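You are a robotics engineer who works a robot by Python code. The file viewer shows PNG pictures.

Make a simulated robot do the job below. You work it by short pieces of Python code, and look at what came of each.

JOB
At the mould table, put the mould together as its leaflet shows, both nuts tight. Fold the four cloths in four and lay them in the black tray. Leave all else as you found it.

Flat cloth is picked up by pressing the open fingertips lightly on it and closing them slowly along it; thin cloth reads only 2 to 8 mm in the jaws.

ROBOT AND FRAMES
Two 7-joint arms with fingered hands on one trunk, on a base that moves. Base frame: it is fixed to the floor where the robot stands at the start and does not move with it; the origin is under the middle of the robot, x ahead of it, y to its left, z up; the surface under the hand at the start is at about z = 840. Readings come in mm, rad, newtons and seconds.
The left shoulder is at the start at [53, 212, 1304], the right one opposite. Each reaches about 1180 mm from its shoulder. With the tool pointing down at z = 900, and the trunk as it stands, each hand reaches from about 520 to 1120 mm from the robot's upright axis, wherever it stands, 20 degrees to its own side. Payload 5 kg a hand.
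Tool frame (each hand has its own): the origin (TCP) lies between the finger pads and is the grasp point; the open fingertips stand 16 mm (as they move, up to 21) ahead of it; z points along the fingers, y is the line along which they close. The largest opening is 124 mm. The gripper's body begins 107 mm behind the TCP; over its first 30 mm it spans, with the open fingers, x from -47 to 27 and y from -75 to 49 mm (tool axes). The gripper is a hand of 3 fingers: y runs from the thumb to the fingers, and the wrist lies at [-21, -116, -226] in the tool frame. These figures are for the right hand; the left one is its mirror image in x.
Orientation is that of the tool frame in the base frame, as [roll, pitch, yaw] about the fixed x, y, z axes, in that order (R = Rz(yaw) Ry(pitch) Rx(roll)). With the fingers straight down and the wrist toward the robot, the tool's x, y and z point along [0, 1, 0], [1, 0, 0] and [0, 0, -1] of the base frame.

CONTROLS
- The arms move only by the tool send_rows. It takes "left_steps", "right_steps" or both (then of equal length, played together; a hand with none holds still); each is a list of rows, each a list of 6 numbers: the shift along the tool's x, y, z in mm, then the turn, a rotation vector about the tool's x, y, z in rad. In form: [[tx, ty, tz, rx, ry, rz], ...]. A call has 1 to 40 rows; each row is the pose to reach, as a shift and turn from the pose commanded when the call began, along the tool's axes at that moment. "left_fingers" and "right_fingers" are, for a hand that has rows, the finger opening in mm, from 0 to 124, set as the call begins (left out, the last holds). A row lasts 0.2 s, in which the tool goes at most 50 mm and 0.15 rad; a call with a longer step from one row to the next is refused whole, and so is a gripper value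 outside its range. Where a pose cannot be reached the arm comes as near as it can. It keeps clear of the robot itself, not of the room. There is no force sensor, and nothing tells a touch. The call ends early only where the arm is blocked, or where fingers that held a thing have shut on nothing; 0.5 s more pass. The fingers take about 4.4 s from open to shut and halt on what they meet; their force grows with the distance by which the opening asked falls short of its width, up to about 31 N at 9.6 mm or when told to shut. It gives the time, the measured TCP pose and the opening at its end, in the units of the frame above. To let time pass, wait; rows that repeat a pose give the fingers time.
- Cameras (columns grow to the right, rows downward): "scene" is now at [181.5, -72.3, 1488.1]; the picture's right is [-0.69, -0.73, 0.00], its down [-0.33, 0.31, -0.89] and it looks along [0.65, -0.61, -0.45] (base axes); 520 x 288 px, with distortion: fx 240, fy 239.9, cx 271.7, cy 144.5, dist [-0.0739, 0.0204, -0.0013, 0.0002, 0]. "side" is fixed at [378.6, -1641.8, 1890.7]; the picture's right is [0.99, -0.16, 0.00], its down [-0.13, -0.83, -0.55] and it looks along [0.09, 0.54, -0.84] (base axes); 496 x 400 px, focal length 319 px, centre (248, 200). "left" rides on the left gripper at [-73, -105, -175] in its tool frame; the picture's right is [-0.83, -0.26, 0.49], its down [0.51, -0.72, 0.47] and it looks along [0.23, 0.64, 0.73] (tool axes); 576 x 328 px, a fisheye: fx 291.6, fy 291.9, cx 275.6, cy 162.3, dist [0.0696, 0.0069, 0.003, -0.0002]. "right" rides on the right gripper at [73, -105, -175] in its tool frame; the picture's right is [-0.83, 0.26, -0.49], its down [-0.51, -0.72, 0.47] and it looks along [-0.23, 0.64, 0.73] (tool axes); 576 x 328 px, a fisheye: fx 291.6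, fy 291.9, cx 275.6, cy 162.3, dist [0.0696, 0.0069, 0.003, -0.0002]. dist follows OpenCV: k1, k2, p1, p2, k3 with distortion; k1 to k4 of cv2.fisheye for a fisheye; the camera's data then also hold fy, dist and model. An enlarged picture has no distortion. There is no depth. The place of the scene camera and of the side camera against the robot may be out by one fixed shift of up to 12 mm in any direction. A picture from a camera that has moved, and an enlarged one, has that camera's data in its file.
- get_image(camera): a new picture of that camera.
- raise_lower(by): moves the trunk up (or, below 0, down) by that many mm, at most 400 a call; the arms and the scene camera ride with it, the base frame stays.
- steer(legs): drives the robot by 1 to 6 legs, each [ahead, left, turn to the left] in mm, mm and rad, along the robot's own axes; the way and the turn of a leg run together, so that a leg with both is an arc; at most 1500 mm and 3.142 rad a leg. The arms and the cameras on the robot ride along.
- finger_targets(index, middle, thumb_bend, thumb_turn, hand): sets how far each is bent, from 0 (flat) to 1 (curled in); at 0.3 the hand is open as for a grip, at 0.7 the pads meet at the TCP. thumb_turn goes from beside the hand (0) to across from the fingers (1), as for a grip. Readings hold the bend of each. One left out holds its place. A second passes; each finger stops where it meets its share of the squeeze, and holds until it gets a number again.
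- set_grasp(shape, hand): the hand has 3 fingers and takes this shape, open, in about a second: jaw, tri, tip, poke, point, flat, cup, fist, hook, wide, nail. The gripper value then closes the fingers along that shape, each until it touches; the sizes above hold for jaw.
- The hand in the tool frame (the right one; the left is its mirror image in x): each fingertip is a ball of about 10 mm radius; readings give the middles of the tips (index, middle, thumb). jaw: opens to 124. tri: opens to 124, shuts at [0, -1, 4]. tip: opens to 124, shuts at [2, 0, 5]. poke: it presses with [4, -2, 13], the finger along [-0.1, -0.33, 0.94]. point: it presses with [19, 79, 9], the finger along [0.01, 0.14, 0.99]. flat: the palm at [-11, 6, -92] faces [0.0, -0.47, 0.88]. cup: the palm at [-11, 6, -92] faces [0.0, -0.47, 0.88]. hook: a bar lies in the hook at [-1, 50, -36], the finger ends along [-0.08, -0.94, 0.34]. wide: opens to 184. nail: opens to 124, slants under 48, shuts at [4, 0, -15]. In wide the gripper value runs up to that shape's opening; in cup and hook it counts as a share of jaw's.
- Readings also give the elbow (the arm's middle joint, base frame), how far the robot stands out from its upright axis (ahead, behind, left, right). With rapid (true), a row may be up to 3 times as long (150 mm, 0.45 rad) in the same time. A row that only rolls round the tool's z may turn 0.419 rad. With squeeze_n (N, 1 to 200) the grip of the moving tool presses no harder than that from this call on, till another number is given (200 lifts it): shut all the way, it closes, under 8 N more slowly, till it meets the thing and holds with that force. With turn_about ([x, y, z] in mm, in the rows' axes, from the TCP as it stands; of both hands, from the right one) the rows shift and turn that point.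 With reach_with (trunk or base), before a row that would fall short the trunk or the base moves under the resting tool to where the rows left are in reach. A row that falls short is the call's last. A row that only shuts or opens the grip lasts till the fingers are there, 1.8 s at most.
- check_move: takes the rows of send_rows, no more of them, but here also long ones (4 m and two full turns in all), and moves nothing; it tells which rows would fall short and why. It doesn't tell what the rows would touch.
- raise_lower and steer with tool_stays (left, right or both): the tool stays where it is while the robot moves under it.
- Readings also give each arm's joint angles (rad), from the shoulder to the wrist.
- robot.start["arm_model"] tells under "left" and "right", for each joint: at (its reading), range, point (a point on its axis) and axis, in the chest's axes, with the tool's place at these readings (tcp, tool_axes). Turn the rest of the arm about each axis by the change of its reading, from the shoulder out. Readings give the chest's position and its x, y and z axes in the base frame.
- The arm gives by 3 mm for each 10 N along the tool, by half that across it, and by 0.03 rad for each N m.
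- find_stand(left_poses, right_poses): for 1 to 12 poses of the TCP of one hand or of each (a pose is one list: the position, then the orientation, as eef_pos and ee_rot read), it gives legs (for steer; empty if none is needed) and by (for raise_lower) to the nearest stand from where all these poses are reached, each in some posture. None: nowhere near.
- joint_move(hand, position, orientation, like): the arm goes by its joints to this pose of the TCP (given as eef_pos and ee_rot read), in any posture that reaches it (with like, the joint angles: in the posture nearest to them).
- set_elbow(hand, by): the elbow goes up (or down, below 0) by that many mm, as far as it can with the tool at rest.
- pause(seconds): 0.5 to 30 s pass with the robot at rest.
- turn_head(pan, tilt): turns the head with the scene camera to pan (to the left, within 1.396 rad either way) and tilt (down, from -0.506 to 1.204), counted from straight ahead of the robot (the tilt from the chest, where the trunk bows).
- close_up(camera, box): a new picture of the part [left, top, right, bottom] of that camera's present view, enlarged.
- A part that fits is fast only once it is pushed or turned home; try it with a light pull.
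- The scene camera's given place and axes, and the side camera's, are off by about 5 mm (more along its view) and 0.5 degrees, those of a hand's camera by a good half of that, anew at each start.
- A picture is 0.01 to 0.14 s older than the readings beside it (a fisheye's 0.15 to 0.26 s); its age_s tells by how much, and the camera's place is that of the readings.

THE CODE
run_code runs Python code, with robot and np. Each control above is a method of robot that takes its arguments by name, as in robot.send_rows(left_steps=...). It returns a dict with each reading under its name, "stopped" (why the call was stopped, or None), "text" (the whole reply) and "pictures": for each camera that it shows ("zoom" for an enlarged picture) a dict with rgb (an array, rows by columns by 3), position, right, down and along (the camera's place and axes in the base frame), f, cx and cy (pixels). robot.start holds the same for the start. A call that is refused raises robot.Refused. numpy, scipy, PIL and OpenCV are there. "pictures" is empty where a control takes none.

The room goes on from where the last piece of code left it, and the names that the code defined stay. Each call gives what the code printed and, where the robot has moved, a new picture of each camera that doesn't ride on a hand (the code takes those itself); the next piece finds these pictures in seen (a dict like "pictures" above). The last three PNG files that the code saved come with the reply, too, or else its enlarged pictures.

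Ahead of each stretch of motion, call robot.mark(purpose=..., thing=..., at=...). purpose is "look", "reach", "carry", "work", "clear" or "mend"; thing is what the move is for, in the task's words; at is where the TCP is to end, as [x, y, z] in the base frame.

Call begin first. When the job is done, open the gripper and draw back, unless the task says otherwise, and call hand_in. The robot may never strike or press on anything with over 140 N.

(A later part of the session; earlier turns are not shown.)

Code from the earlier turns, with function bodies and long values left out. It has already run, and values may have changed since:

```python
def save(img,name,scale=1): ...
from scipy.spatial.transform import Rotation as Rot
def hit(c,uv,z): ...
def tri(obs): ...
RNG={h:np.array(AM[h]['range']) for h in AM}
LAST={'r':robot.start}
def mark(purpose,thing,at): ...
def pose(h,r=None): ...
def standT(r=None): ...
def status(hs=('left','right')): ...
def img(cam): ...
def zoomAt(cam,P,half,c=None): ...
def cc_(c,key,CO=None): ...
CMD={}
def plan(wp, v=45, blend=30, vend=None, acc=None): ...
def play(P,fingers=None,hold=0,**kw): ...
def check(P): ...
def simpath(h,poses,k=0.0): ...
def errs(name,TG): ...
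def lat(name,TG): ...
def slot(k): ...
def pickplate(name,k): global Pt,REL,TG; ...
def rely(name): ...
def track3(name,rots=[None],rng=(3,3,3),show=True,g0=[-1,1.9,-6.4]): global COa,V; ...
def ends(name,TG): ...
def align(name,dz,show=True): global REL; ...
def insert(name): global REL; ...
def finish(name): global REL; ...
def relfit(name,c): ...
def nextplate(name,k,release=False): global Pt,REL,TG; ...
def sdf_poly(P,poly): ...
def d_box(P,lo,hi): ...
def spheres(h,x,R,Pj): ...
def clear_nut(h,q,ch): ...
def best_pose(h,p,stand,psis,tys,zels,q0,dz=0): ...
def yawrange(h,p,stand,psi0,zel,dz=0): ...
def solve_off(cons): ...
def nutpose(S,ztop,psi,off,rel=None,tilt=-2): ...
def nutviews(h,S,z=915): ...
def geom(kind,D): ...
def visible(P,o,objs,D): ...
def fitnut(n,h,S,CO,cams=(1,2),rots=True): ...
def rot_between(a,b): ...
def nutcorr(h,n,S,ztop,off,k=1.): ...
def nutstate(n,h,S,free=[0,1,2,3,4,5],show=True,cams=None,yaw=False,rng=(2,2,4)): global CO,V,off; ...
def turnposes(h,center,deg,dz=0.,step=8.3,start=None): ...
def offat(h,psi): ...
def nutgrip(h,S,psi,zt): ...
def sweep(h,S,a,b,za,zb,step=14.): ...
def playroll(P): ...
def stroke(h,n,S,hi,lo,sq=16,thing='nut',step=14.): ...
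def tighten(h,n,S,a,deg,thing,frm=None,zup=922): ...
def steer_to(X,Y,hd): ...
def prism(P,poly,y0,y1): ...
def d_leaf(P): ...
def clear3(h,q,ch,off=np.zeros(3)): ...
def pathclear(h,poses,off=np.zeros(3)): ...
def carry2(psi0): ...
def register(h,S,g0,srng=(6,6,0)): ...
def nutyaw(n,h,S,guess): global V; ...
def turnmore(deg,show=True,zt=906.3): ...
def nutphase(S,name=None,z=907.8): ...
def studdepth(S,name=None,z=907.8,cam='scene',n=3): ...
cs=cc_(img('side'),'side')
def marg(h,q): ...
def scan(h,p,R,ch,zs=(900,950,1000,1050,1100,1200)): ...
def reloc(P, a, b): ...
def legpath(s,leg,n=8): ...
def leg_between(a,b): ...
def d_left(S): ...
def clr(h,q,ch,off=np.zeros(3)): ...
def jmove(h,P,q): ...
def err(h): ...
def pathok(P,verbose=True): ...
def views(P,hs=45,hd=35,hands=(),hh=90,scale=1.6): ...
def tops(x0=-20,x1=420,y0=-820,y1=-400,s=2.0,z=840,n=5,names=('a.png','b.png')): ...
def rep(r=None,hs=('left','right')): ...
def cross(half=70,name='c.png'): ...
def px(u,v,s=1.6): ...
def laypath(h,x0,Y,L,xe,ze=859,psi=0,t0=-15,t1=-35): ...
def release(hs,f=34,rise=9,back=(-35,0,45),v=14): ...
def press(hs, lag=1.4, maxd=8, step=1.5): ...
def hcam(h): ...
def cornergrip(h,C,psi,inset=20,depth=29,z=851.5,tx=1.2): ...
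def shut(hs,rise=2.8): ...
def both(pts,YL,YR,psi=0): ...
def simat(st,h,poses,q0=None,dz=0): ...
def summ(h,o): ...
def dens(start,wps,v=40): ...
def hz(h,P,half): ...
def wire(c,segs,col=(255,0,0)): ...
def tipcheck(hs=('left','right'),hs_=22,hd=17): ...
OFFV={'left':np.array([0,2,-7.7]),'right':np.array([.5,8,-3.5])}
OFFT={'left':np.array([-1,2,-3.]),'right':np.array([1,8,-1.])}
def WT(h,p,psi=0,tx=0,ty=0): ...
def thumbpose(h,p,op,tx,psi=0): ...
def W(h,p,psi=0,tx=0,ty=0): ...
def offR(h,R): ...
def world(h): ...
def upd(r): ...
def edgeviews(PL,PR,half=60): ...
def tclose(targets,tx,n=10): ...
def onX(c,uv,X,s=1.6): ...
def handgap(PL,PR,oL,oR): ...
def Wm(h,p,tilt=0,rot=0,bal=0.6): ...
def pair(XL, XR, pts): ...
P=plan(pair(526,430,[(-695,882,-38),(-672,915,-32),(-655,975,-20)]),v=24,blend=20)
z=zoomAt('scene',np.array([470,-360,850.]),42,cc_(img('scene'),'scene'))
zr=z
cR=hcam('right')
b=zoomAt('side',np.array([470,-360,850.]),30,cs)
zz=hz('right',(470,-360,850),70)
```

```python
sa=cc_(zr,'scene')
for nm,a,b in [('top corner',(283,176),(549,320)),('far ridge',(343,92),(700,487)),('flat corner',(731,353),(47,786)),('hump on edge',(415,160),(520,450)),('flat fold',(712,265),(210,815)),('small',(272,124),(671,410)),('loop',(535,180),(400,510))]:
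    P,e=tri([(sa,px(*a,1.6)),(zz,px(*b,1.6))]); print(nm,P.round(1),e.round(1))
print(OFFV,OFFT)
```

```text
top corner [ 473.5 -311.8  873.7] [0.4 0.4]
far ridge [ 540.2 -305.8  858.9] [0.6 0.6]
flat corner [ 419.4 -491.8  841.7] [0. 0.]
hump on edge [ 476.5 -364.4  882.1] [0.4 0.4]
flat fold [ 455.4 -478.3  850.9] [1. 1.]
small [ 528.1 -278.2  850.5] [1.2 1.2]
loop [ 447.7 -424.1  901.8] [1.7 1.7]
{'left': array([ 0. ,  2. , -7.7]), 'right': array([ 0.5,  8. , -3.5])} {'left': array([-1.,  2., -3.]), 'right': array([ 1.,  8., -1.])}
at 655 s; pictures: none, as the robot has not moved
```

```python
STB=(-573,-691,8)
def Rside(h,hd,pitch=0,roll=0):
    # fingers horizontal along heading hd (pitch>0: pointing down), pinch direction horizontal; right: x up, left: x down (mirror)
    z=np.array([np.cos(np.radians(hd))*np.cos(np.radians(pitch)),np.sin(np.radians(hd))*np.cos(np.radians(pitch)),-np.sin(np.radians(pitch))])
    x=np.array([0,0,1.])-z*z[2]; x/=np.linalg.norm(x)
    if h=='left': x=-x
    R=np.c_[x,np.cross(z,x),z]
    return R@Rot.from_euler('z',roll,degrees=True).as_matrix()
def WR(h,p,R): return (np.array(p,float)-offR(h,R),R)
wp={'left':[W('left',(480,-520,1000),-55,-20),W('left',(430,-380,975),-15,-38),W('left',(420,-335,930),0,-45)],
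    'right':[WR('right',(400,-700,1010),Rside('right',85,55)),WR('right',(370,-760,1040),Rside('right',75,40)),WR('right',(360,-800,1060),Rside('right',65,25))]}
P=plan(wp,v=45); print(pathok(P)); oL=simpath('left',P['left']); oR=simpath('right',P['right']); print('gap',handgap(P['left'],P['right'],oL,oR))
qL=oL[-1][0]; qR=oR[-1][0]
s0=standT()
o=simat(s0,'left',dens(P['left'][-1],[W('left',(480,-325,872),0,-45),W('left',(450,-380,1000),0,-45),W('left',(400,-560,1260),-8,-45)]),qL); summ('left',o)
qL2=o[-1][0]
pl=reloc(W('left',(400,-560,1260),-8,-45),s0,STB); print(pl[0]); pr=reloc(P['right'][-1],s0,STB); print(pr[0])
for hd in (45,60,75,90):
  for pit in (0,20):
    o=simat(STB,'right',dens(pr,[WR('right',(170,-520,950),Rside('right',hd,pit))]),qR); print(hd,pit,end=''); summ('right',o)
```

```text
left 24 rows {'leaf': 321, 'back': 132, 'left': 189, 'table': 40} err 0.0 marg 0.54 elb [-248. -289.  900.] q [ 0.4   0.56  0.07  1.87  0.36 -0.47  0.23]
right 24 rows {'leaf': 175, 'back': 225, 'left': 647, 'table': 71} err 0.0 marg 0.33 elb [ -119. -1227.   937.] q [ 0.73  0.6  -0.48  2.19  0.37 -0.95  1.72]
True
gap -1
  left err 0.0 marg 0.26 joint 4 row 15 / 16 {'leaf': 508, 'back': 235, 'left': 307, 'table': 16} elb [ -13. -351.  967.] q [ 0.97  0.44 -0.15  2.26  0.31 -1.32  0.34]
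[ 141.81 -389.15 1264.05]
[ 135.94 -638.52 1063.5 ]
45 0  right err 0.0 marg 0.12 joint 2 row 7 / 8 {'leaf': 424, 'back': 539, 'left': 576, 'table': 43} elb [-482. -750.  846.] q [ 0.34 -0.28 -0.25  1.8  -0.87 -0.32  2.13]
45 20  right err 0.0 marg 0.33 joint 4 row 0 / 6 {'leaf': 426, 'back': 538, 'left': 575, 'table': 95} elb [-371. -875.  839.] q [ 0.55  0.04 -0.55  1.91 -0.62 -0.98  2.05]
60 0  right err 0.0 marg 0.34 joint 4 row 0 / 6 {'leaf': 423, 'back': 523, 'left': 589, 'table': 29} elb [-420. -875.  829.] q [ 0.44  0.01 -0.36  1.82 -0.31 -0.33  1.9 ]
60 20  right err 0.0 marg 0.34 joint 4 row 0 / 6 {'leaf': 424, 'back': 522, 'left': 587, 'table': 95} elb [-340. -945.  851.] q [ 0.59  0.19 -0.55  1.93 -0.24 -0.83  1.87]
75 0  right err 0.0 marg 0.35 joint 4 row 0 / 6 {'leaf': 420, 'back': 507, 'left': 601, 'table': 28} elb [-341. -989.  857.] q [ 0.58  0.28 -0.52  1.77  0.19 -0.25  1.74]
75 20  right err 0.0 marg 0.35 joint 4 row 0 / 6 {'leaf': 423, 'back': 507, 'left': 600, 'table': 95} elb [ -292. -1018.   884.] q [ 0.69  0.36 -0.6   1.89  0.17 -0.67  1.69]
90 0  right err 0.0 marg 0.36 joint 4 row 0 / 6 {'leaf': 378, 'back': 494, 'left': 613, 'table': 26} elb [ -232. -1092.   950.] q [ 0.87  0.57 -0.89  1.67  0.77 -0.02  1.55]
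90 20  right err 0.0 marg 0.36 joint 4 row 0 / 6 {'leaf': 405, 'back': 494, 'left': 611, 'table': 72} elb [ -229. -1083.   948.] q [ 0.87  0.54 -0.77  1.79  0.68 -0.48  1.42]
at 655 s; pictures: scene, side
```

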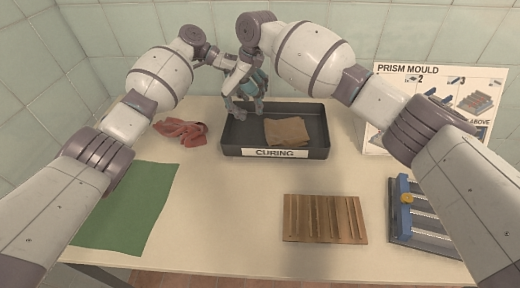

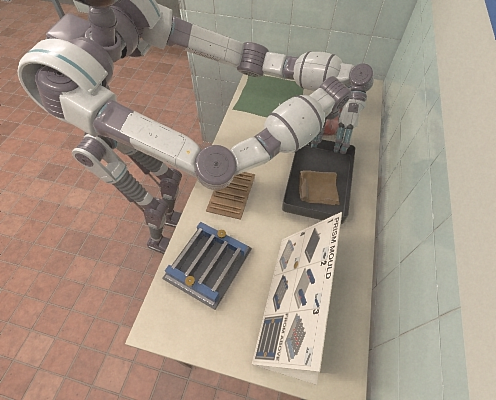

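```python
def gaps(P):
    oL=simpath('left',P['left']) if 'left' in P else None; oR=simpath('right',P['right']) if 'right' in P else None
    n=len(oL or oR)
    if oL is None: oL=[(np.array(LAST['r']['left_joint angles']),)]*n
    if oR is None: oR=[(np.array(LAST['r']['right_joint angles']),)]*n
    return [handgap(None,None,[a],[b]) for a,b in zip(oL,oR)]
wp={'left':[W('left',(510,-540,1000),-70,-20),W('left',(440,-390,975),-18,-34),W('left',(425,-335,935),0,-40)],
    'right':[WR('right',(395,-700,1005),Rside('right',87,62)),WR('right',(365,-760,1045),Rside('right',80,50)),WR('right',(350,-800,1065),Rside('right',72,40))]}
P=plan(wp,v=48); ok=pathok(P); g=gaps(P); print(ok,g)
```

```text
left 23 rows {'leaf': 321, 'back': 130, 'left': 188, 'table': 57} err 0.0 marg 0.54 elb [-232. -259.  923.] q [ 0.44  0.64  0.01  1.88  0.35 -0.58  0.32]
right 23 rows {'leaf': 189, 'back': 226, 'left': 648, 'table': 96} err 0.0 marg 0.33 elb [  -64. -1259.   997.] q [ 0.93  0.69 -0.6   2.19  0.56 -1.15  1.58]
True [12, 14, 8, 7, 14, 20, 23, 32, 46, 63, 82, 102, 124, 152, 185, 220, 255, 257, 257, 257, 257, 257, 257]
at 655 s; pictures: scene, side
```

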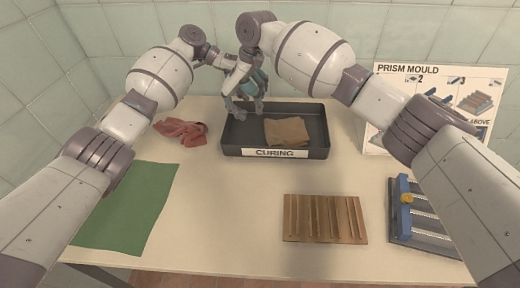

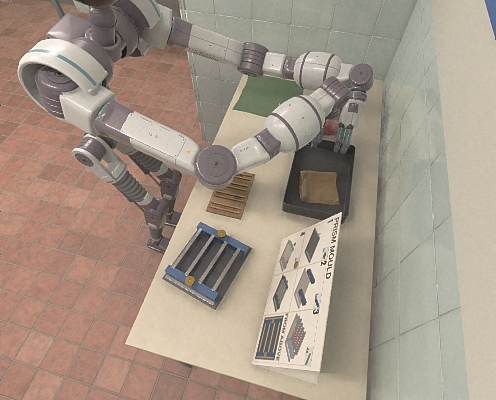

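```python
wp['left'][0]=W('left',(526,-545,1000),-74,-19)
P=plan(wp,v=48); ok=pathok(P,False); g=gaps(P); print(ok,g[:8])
if ok and min(g)>=7:
    mark('reach','red cloth, top corner',(425,-335,935))
    r=play(P,{'left':40,'right':50}); rep()
    va,vb=views((478,-325,870),24,18)
    zl=hz('left',(478,-322,868),55); save(zl['rgb'],'c.png',1.6)
```

```text
True [13, 16, 11, 11, 17, 26, 28, 35]
l t 661.3 w [ 425.3 -334.8  935.6] err [0.3 0.2 0.6] tilt [  0.  -39.9   0.2] op 39.5 [[-8.5, 28.9, 5.0], [14.9, 29.0, 4.7], [0.8, -30.8, 4.3]]
r t 661.3 w [ 350.2 -800.  1064.8] err [ 0.2 -0.  -0.2] tilt [-18.   0.  50.] op 47.7 [[8.0, 34.5, 5.8], [-16.1, 34.3, 4.7], [0.8, -35.9, 3.8]]
at 661 s; pictures: scene, side, a.png, b.png, c.png
```

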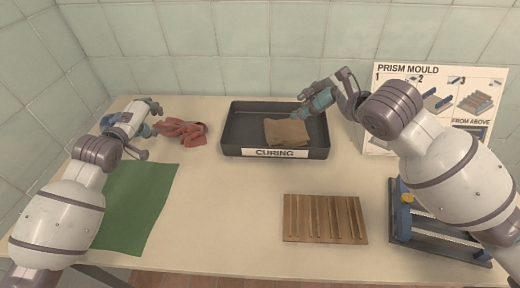

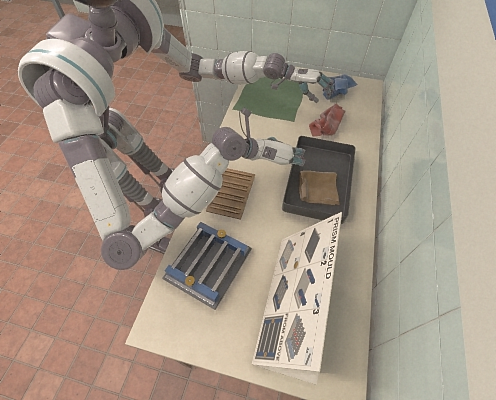

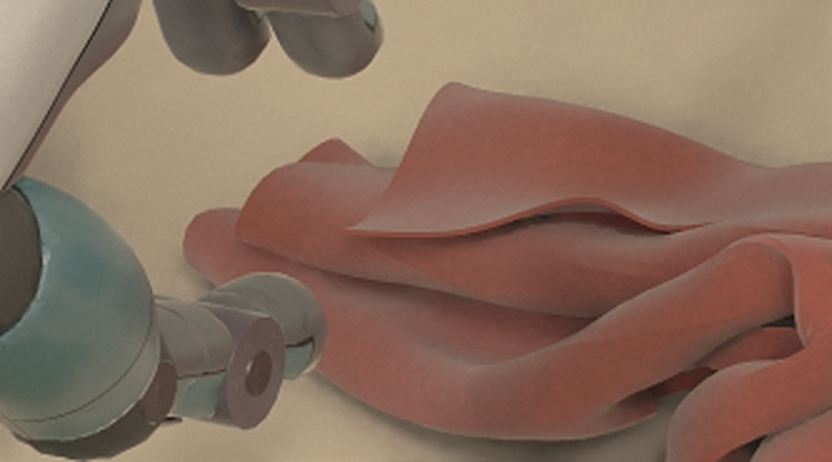

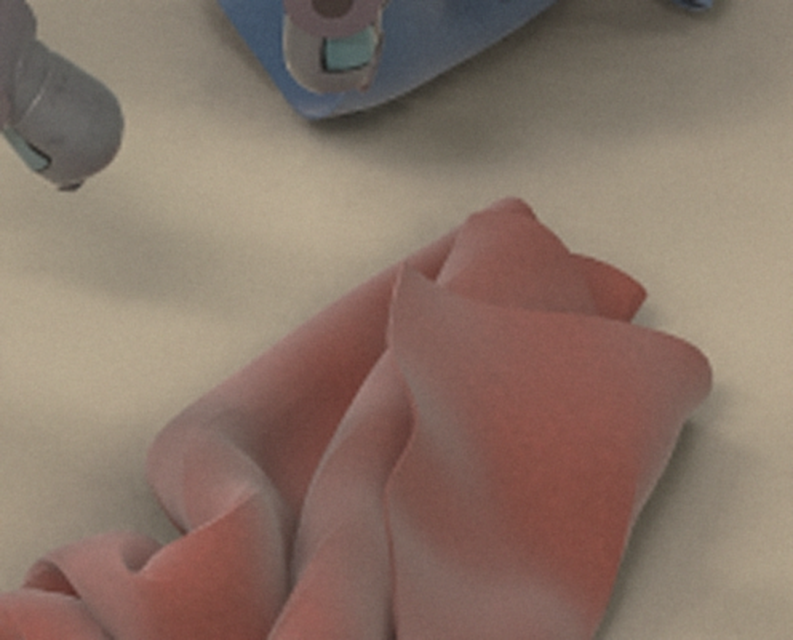

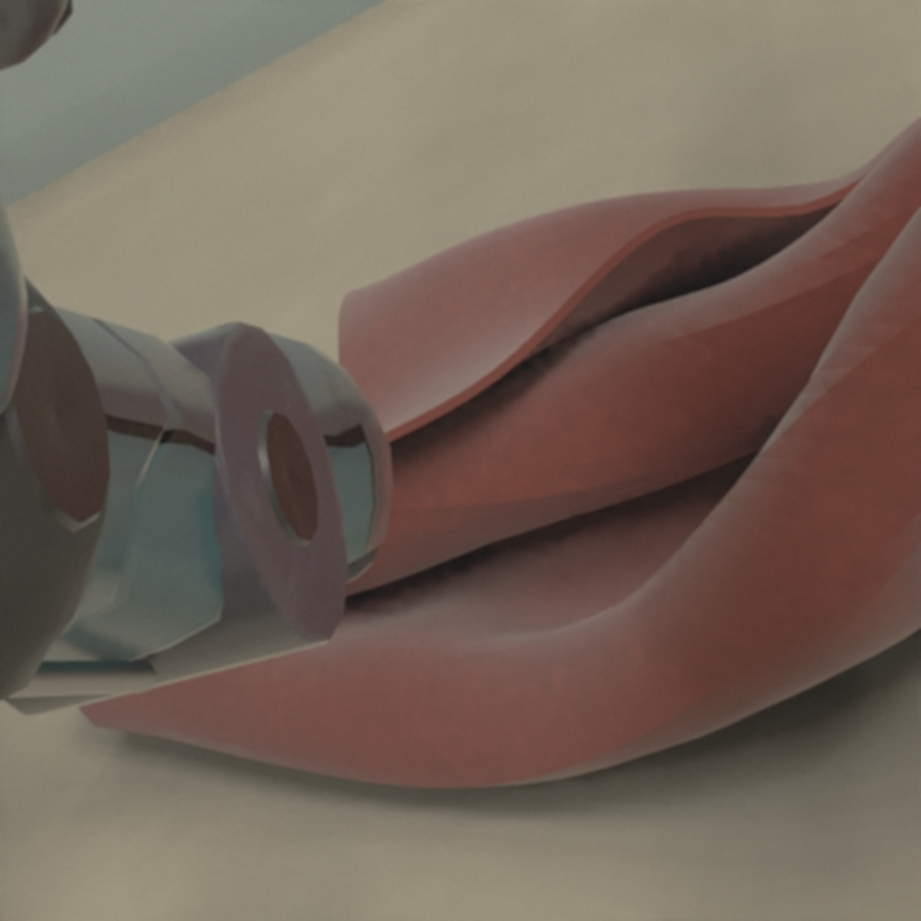

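```python
A,e=tri([(va,px(347,229)),(vb,px(403,263))]); print(A.round(1),e.round(1))
print('hump',tri([(va,px(590,201)),(zl,px(690,215))]), tri([(va,px(590,201)),(vb,px(390,490))]))
print('roll end',tri([(va,px(240,235)),(vb,px(470,215))]))
# thumb as seen
print('thumb seen',tri([(va,px(272,322)),(vb,px(75,130))]),'told',world('left')+pose('left')[1]@np.array(LAST['r']['left_fingertips'][2]))
```

```text
[ 476.8 -309.3  871.9] [0.3 0.3]
hump (array([ 485.23, -361.73,  875.35]), array([1., 1.])) (array([ 485.14, -365.18,  867.95]), array([6.6, 6.6]))
roll end (array([ 489.79, -273.69,  857.67]), array([0.99, 0.99]))
thumb seen (array([ 403.11, -337.73,  914.17]), array([0.1, 0.1])) told [ 404.46 -333.86  912.58]
at 661 s; pictures: none, as the robot has not moved
```

```python
wp={'left':[thumbpose('left',(440,-305,880),40,-42,-15),thumbpose('left',(459,-305,862),40,-42,-22),thumbpose('left',(474,-311,859),40,-42,-22)]}
P=plan(wp,v=18,blend=10); ok=pathok(P)
mark('reach','red cloth, top corner',wp['left'][-1][0])
r=play(P); rep(hs=['left'])
va,vb=views((478,-320,870),24,18)
zl=hz('left',(478,-315,868),55); save(zl['rgb'],'c.png',1.6)
```

```text
left 10 rows {'leaf': 636, 'back': 211, 'left': 136, 'table': 23} err 0.0 marg 0.65 elb [-114. -128. 1155.] q [ 1.21  1.13 -1.27  1.43  0.91  0.22  0.38]
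l t 663.9 w [ 494.1 -319.2  882.3] err [ 0.9 -0.4 -0. ] tilt [-22.1 -41.9   0. ] op 39.5 [[-8.5, 28.9, 5.0], [14.9, 29.0, 4.7], [0.8, -30.8, 4.3]]
at 664 s; pictures: scene, side, a.png, b.png, c.png
```

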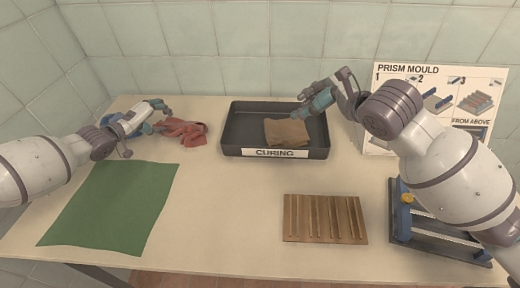

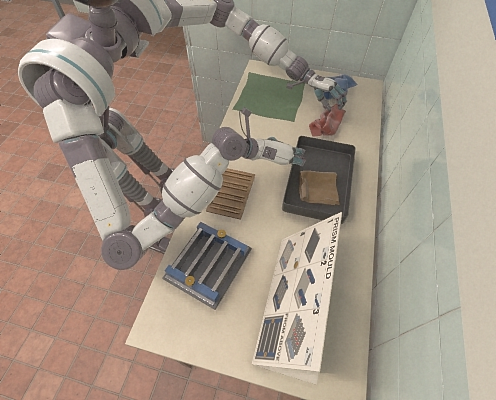

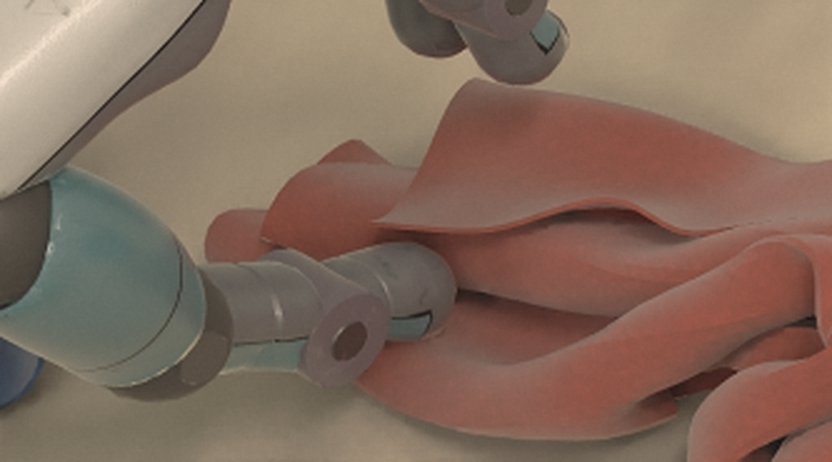

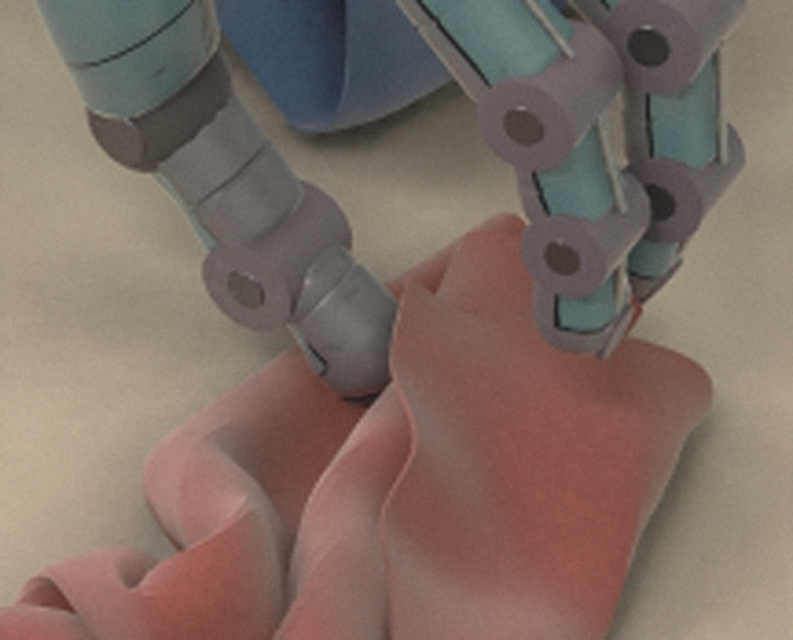

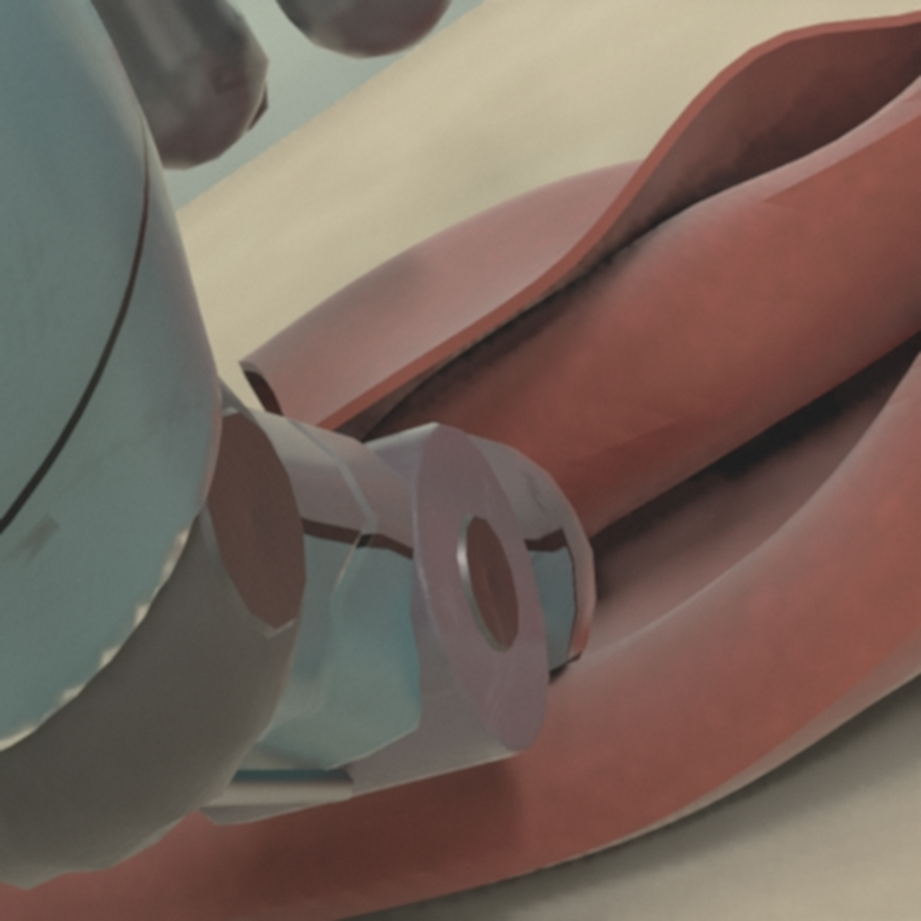

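```python
wp={'left':[thumbpose('left',(480,-312,866),40,-42,-22),thumbpose('left',(486,-315,873),40,-42,-22),thumbpose('left',(493,-318,876),40,-42,-22)]}
P=plan(wp,v=6,blend=5)
mark('reach','red cloth, top corner',wp['left'][-1][0])
r=play(P); rep(hs=['left'])
va,vb=views((488,-320,878),24,18)
zl=hz('left',(490,-318,880),55); save(zl['rgb'],'c.png',1.6)
```

```text
l t 665.6 w [ 512.3 -326.6  900. ] err [ 0.1 -0.8  0.7] tilt [-22.1 -41.9   0. ] op 39.5 [[-8.5, 28.9, 5.0], [14.9, 29.0, 4.7], [0.8, -30.8, 4.3]]
at 666 s; pictures: scene, side, a.png, b.png, c.png
```

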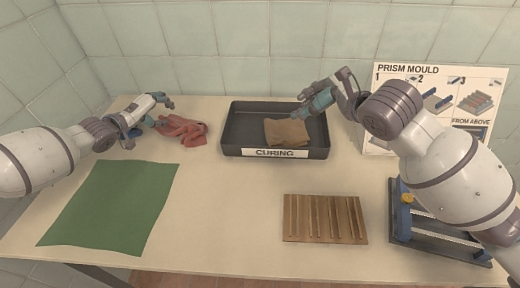

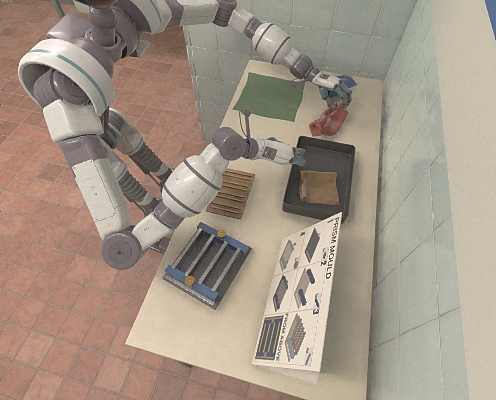

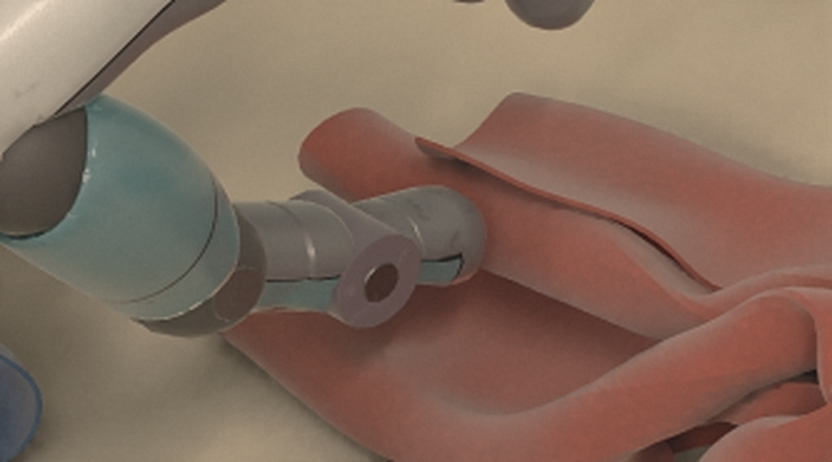

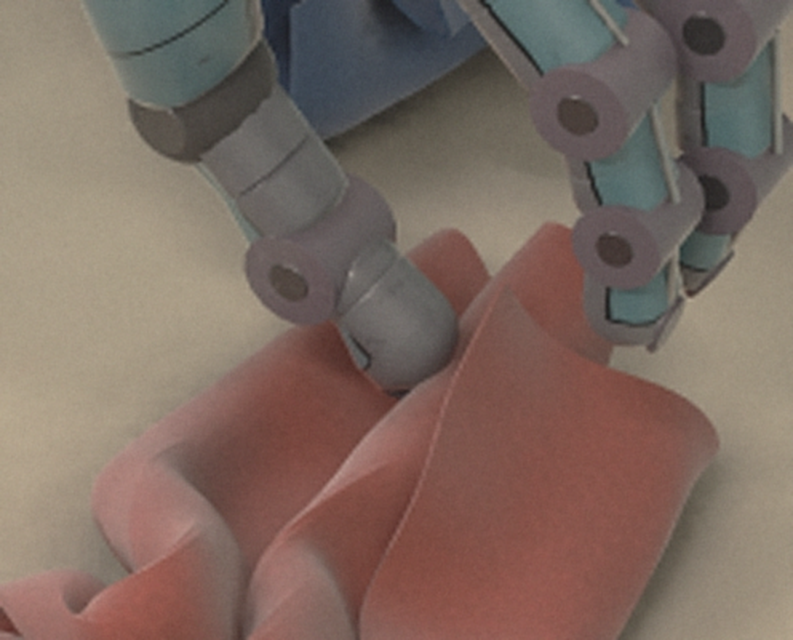

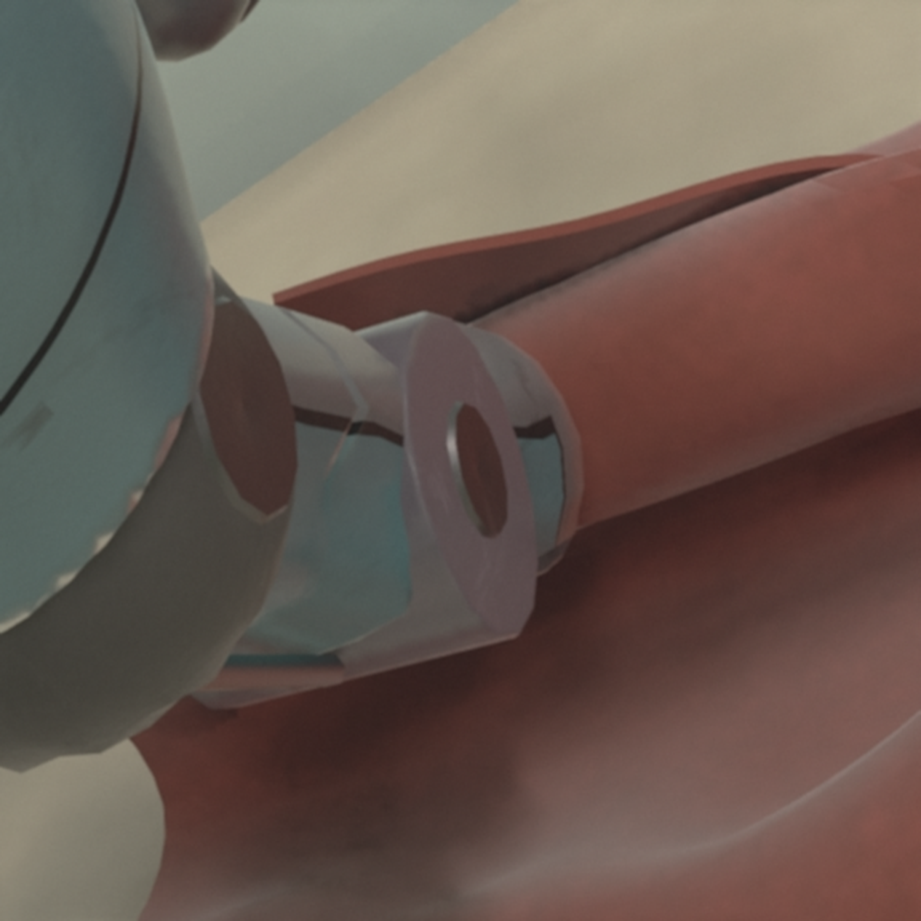

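```python
A,e=tri([(va,px(416,140)),(vb,px(505,283))]); print(A.round(1),e.round(1))
wp={'left':[thumbpose('left',(487,-313,879),40,-46,-22),thumbpose('left',(486,-310,886),40,-50,-22)]}
P=plan(wp,v=7,blend=5); pathok(P)
r=play(P); rep(hs=['left'])
va,vb=views((488,-320,878),24,18)
zl=hz('left',(490,-318,880),55); save(zl['rgb'],'c.png',1.6)
```

```text
[ 507.8 -314.7  887.9] [0.2 0.2]
left 9 rows {'leaf': 678, 'back': 193, 'left': 147, 'table': 40} err 0.0 marg 1.1 elb [-122. -131. 1137.] q [ 1.12  1.11 -1.13  1.41  0.91  0.33  0.34]
l t 667.7 w [ 502.8 -317.1  911.9] err [ 0.8 -0.6 -0. ] tilt [-22.1 -49.8  -0. ] op 39.5 [[-8.5, 28.9, 5.0], [14.9, 29.0, 4.7], [0.8, -30.8, 4.3]]
at 668 s; pictures: scene, side, a.png, b.png, c.png
```

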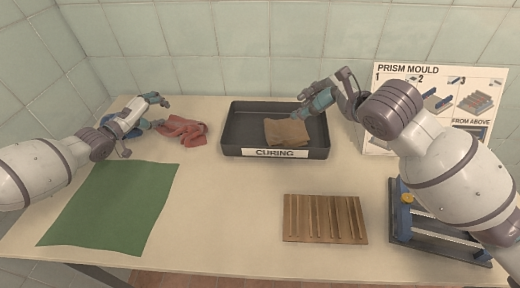

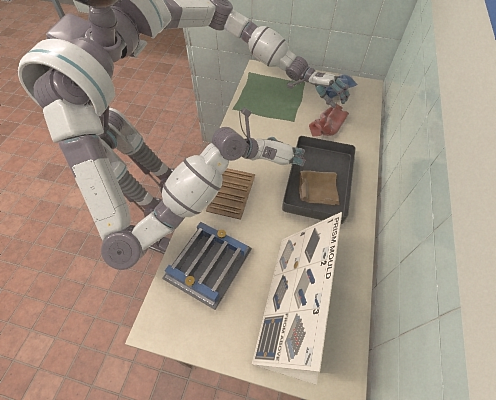

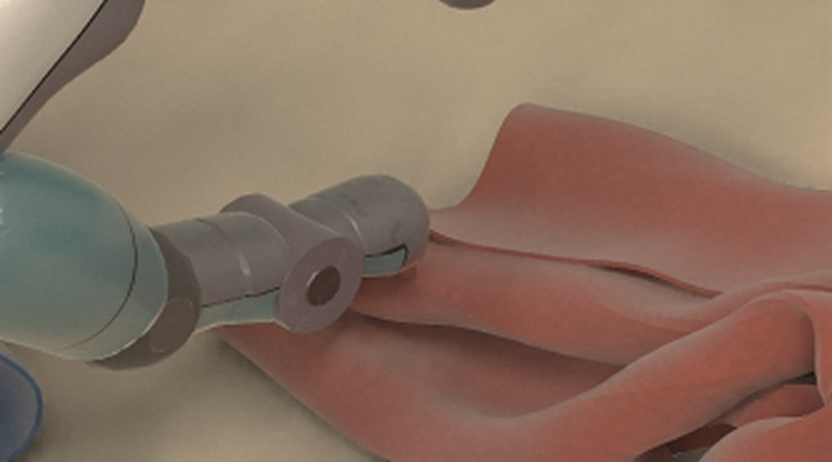

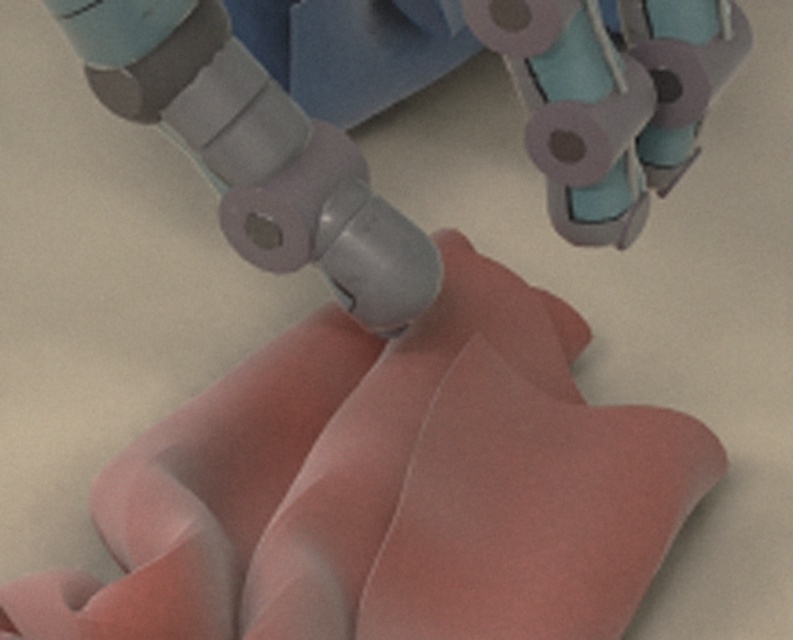

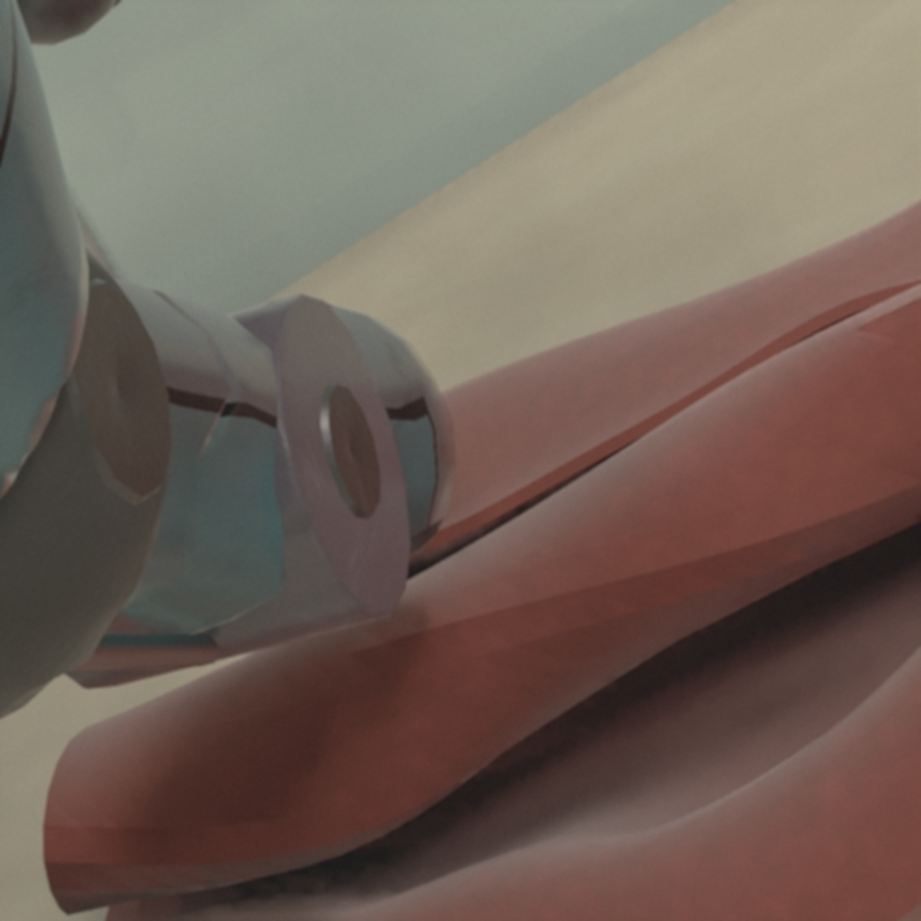

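```python
A=hit(vb,px(476,333),869); print(A)
wp={'left':[thumbpose('left',(484,-311,872),40,-40,-22),thumbpose('left',(486,-312,859),40,-32,-22)]}
P=plan(wp,v=10,blend=5); pathok(P)
mark('reach','red cloth, top corner',wp['left'][-1][0])
r=play(P); rep(hs=['left'])
va,vb=views((492,-320,870),24,18)
zl=hz('left',(495,-318,868),55); save(zl['rgb'],'c.png',1.6)
```

```text
[ 505.57 -308.29  869.  ]
left 13 rows {'leaf': 679, 'back': 186, 'left': 144, 'table': 29} err 0.0 marg 0.93 elb [ -74. -133. 1206.] q [ 1.54  1.11 -1.63  1.4   0.74  0.1   0.69]
l t 670.7 w [ 509.  -321.5  879. ] err [ 0.3 -0.3  0.6] tilt [-22.1 -32.2  -0.1] op 39.6 [[-8.5, 28.9, 5.0], [14.9, 29.0, 4.7], [-0.8, -30.0, 2.3]]
at 671 s; pictures: scene, side, a.png, b.png, c.png
```

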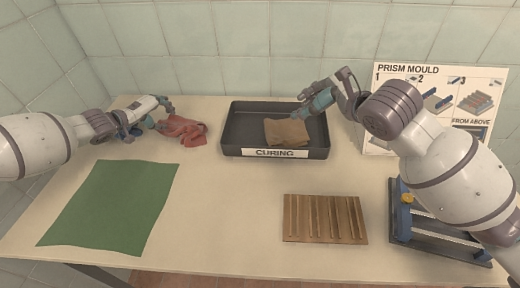

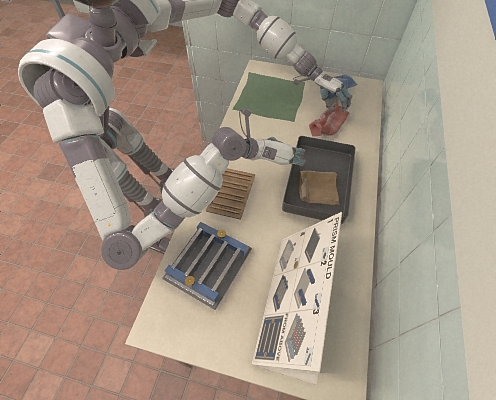

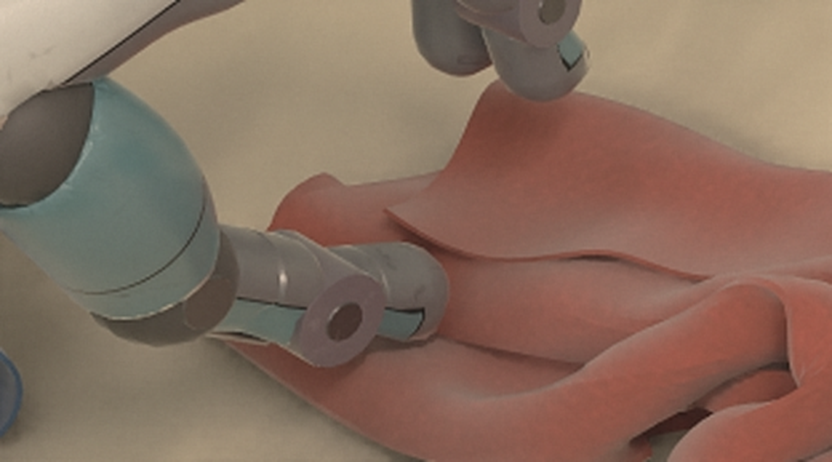

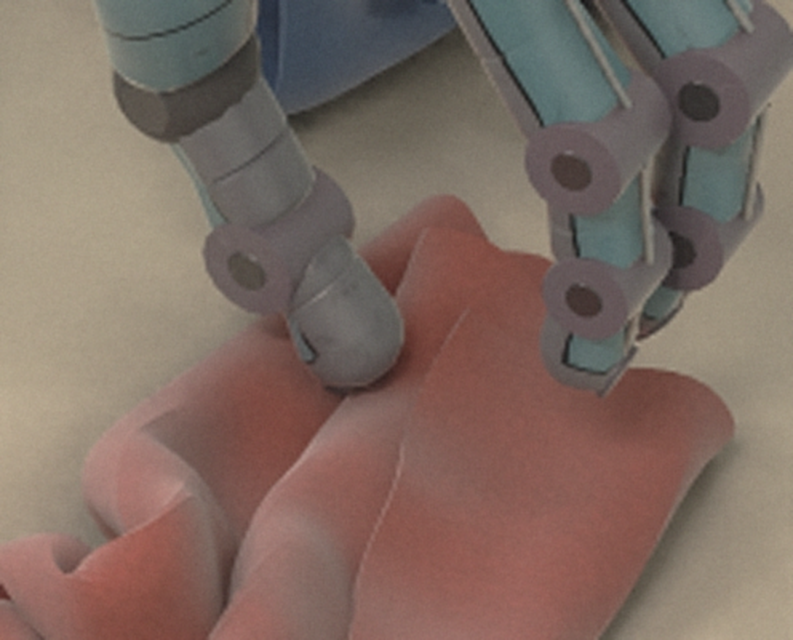

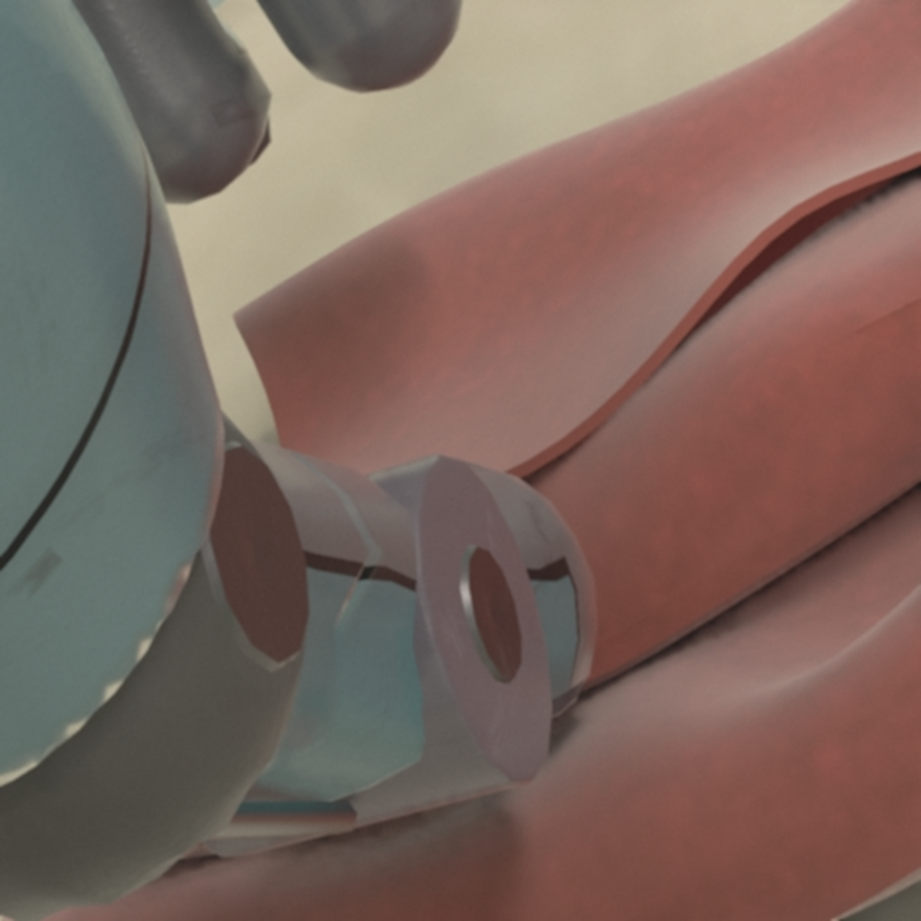

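```python
A,e=tri([(va,px(385,209)),(vb,px(468,308))]); print(A.round(1),e.round(1))
print('thumb seen',tri([(va,px(402,288)),(vb,px(357,340))]))
print('side edge low',tri([(va,px(443,170)),(vb,px(545,365))]))
print('ridge',tri([(va,px(497,80)),(vb,px(733,425)),(zl,px(236,316))]))
```

```text
[ 507.  -303.8  863.3] [0.1 0.1]
thumb seen (array([ 485.64, -314.29,  858.7 ]), array([0.01, 0.01]))
side edge low (array([ 525.8 , -309.36,  857.93]), array([0.97, 0.97]))
ridge (array([ 567.17, -307.38,  853.92]), array([2.62, 4.51, 4.76]))
at 671 s; pictures: none, as the robot has not moved
```

```python
T=(486,-312,859.5)
wp={'left':[thumbpose('left',T,40,-20,-22),thumbpose('left',T,40,-6,-22)]}
P=plan(wp,v=10,blend=5); ok=pathok(P)
if ok:
    r=play(P); rep(hs=['left'])
    mark('work','red cloth, pinch the top corner',thumbpose('left',T,0,-20,-22)[0])
    n=8; P={'left':[thumbpose('left',(486,-312,859.5+1.5*(i+1)/n),40-44*(i+1)/n,-6-13*((i+1)/n)**1.5,-22) for i in range(n)]}
    r=play(P,{'left':0}); rep(hs=['left'])
    r=play({'left':[CMD['left']]}); rep(hs=['left'])
va,vb=views((492,-320,870),24,18)
zl=hz('left',(495,-318,868),55); save(zl['rgb'],'c.png',1.6)
```

```text
left 17 rows {'leaf': 631, 'back': 131, 'left': 149, 'table': 28} err 103.5 marg 0.01 elb [  51. -222. 1368.] q [ 2.21  0.78 -2.56  1.29 -0.1   0.17  2.08]
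at 671 s; pictures: scene, side, a.png, b.png, c.png
```

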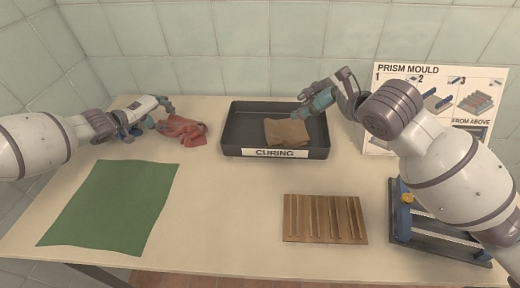

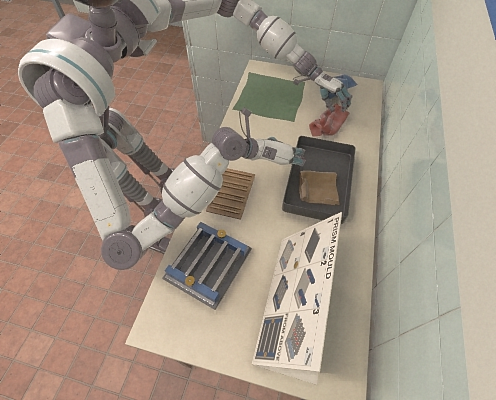

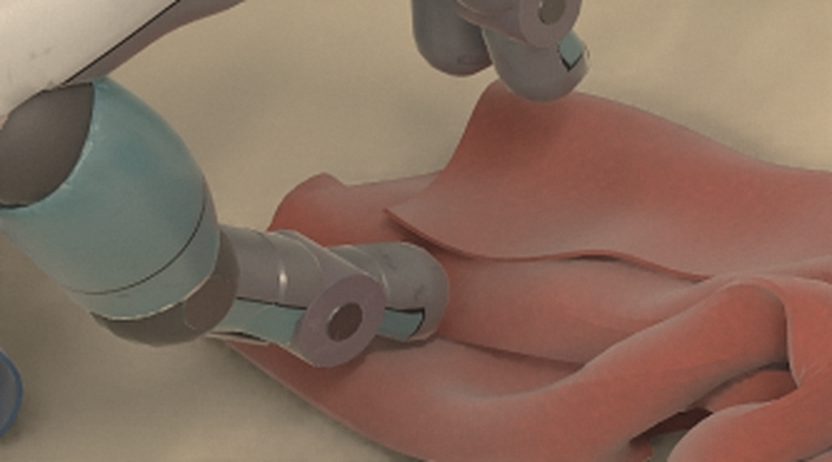

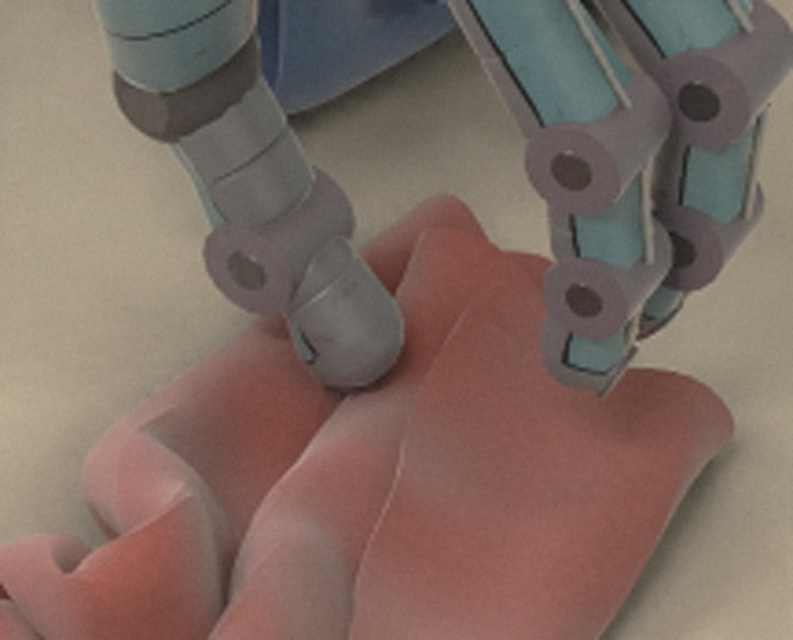

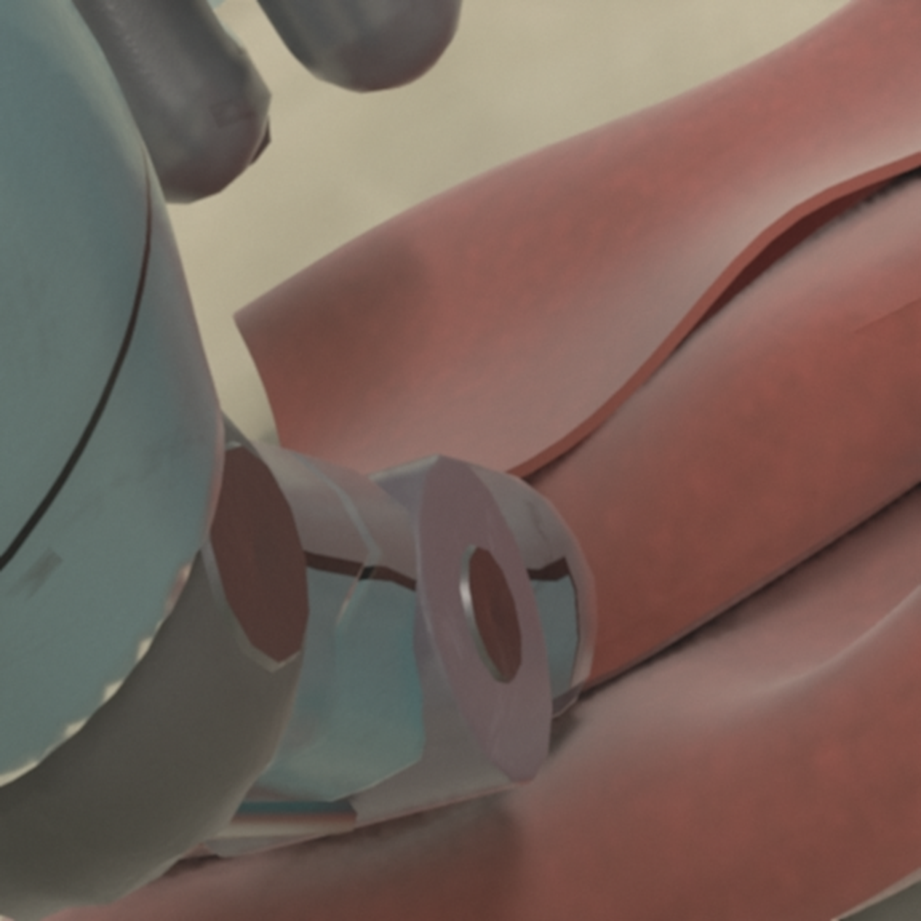

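```python
status(['left']); print(RNG['left'].round(2).tolist()); print(check(P)['text'][:800])
```

```text
t 670.7 stand [-349.56 -759.17   -0.06] chest [-313.77 -758.63 1309.4 ]
left [ 509.54 -323.47  884.1 ] [-22.05 -32.18  -0.15] open 39.6 jaw q [ 1.54  1.11 -1.63  1.4   0.74  0.1   0.69] elb [ -74. -133. 1206.]
[[-1.15, 2.97], [-0.4, 2.57], [-2.57, 2.57], [0.03, 2.51], [-2.86, 2.86], [-2.01, 2.01], [-3.0, 3.0]]
every row is in reach
left fingertips at the last pose, as now bent (base frame): [[997.0, -592.0, 872.0], [1013.0, -576.0, 872.0], [961.0, -544.0, 868.0]]
at 671 s; pictures: scene, side
```

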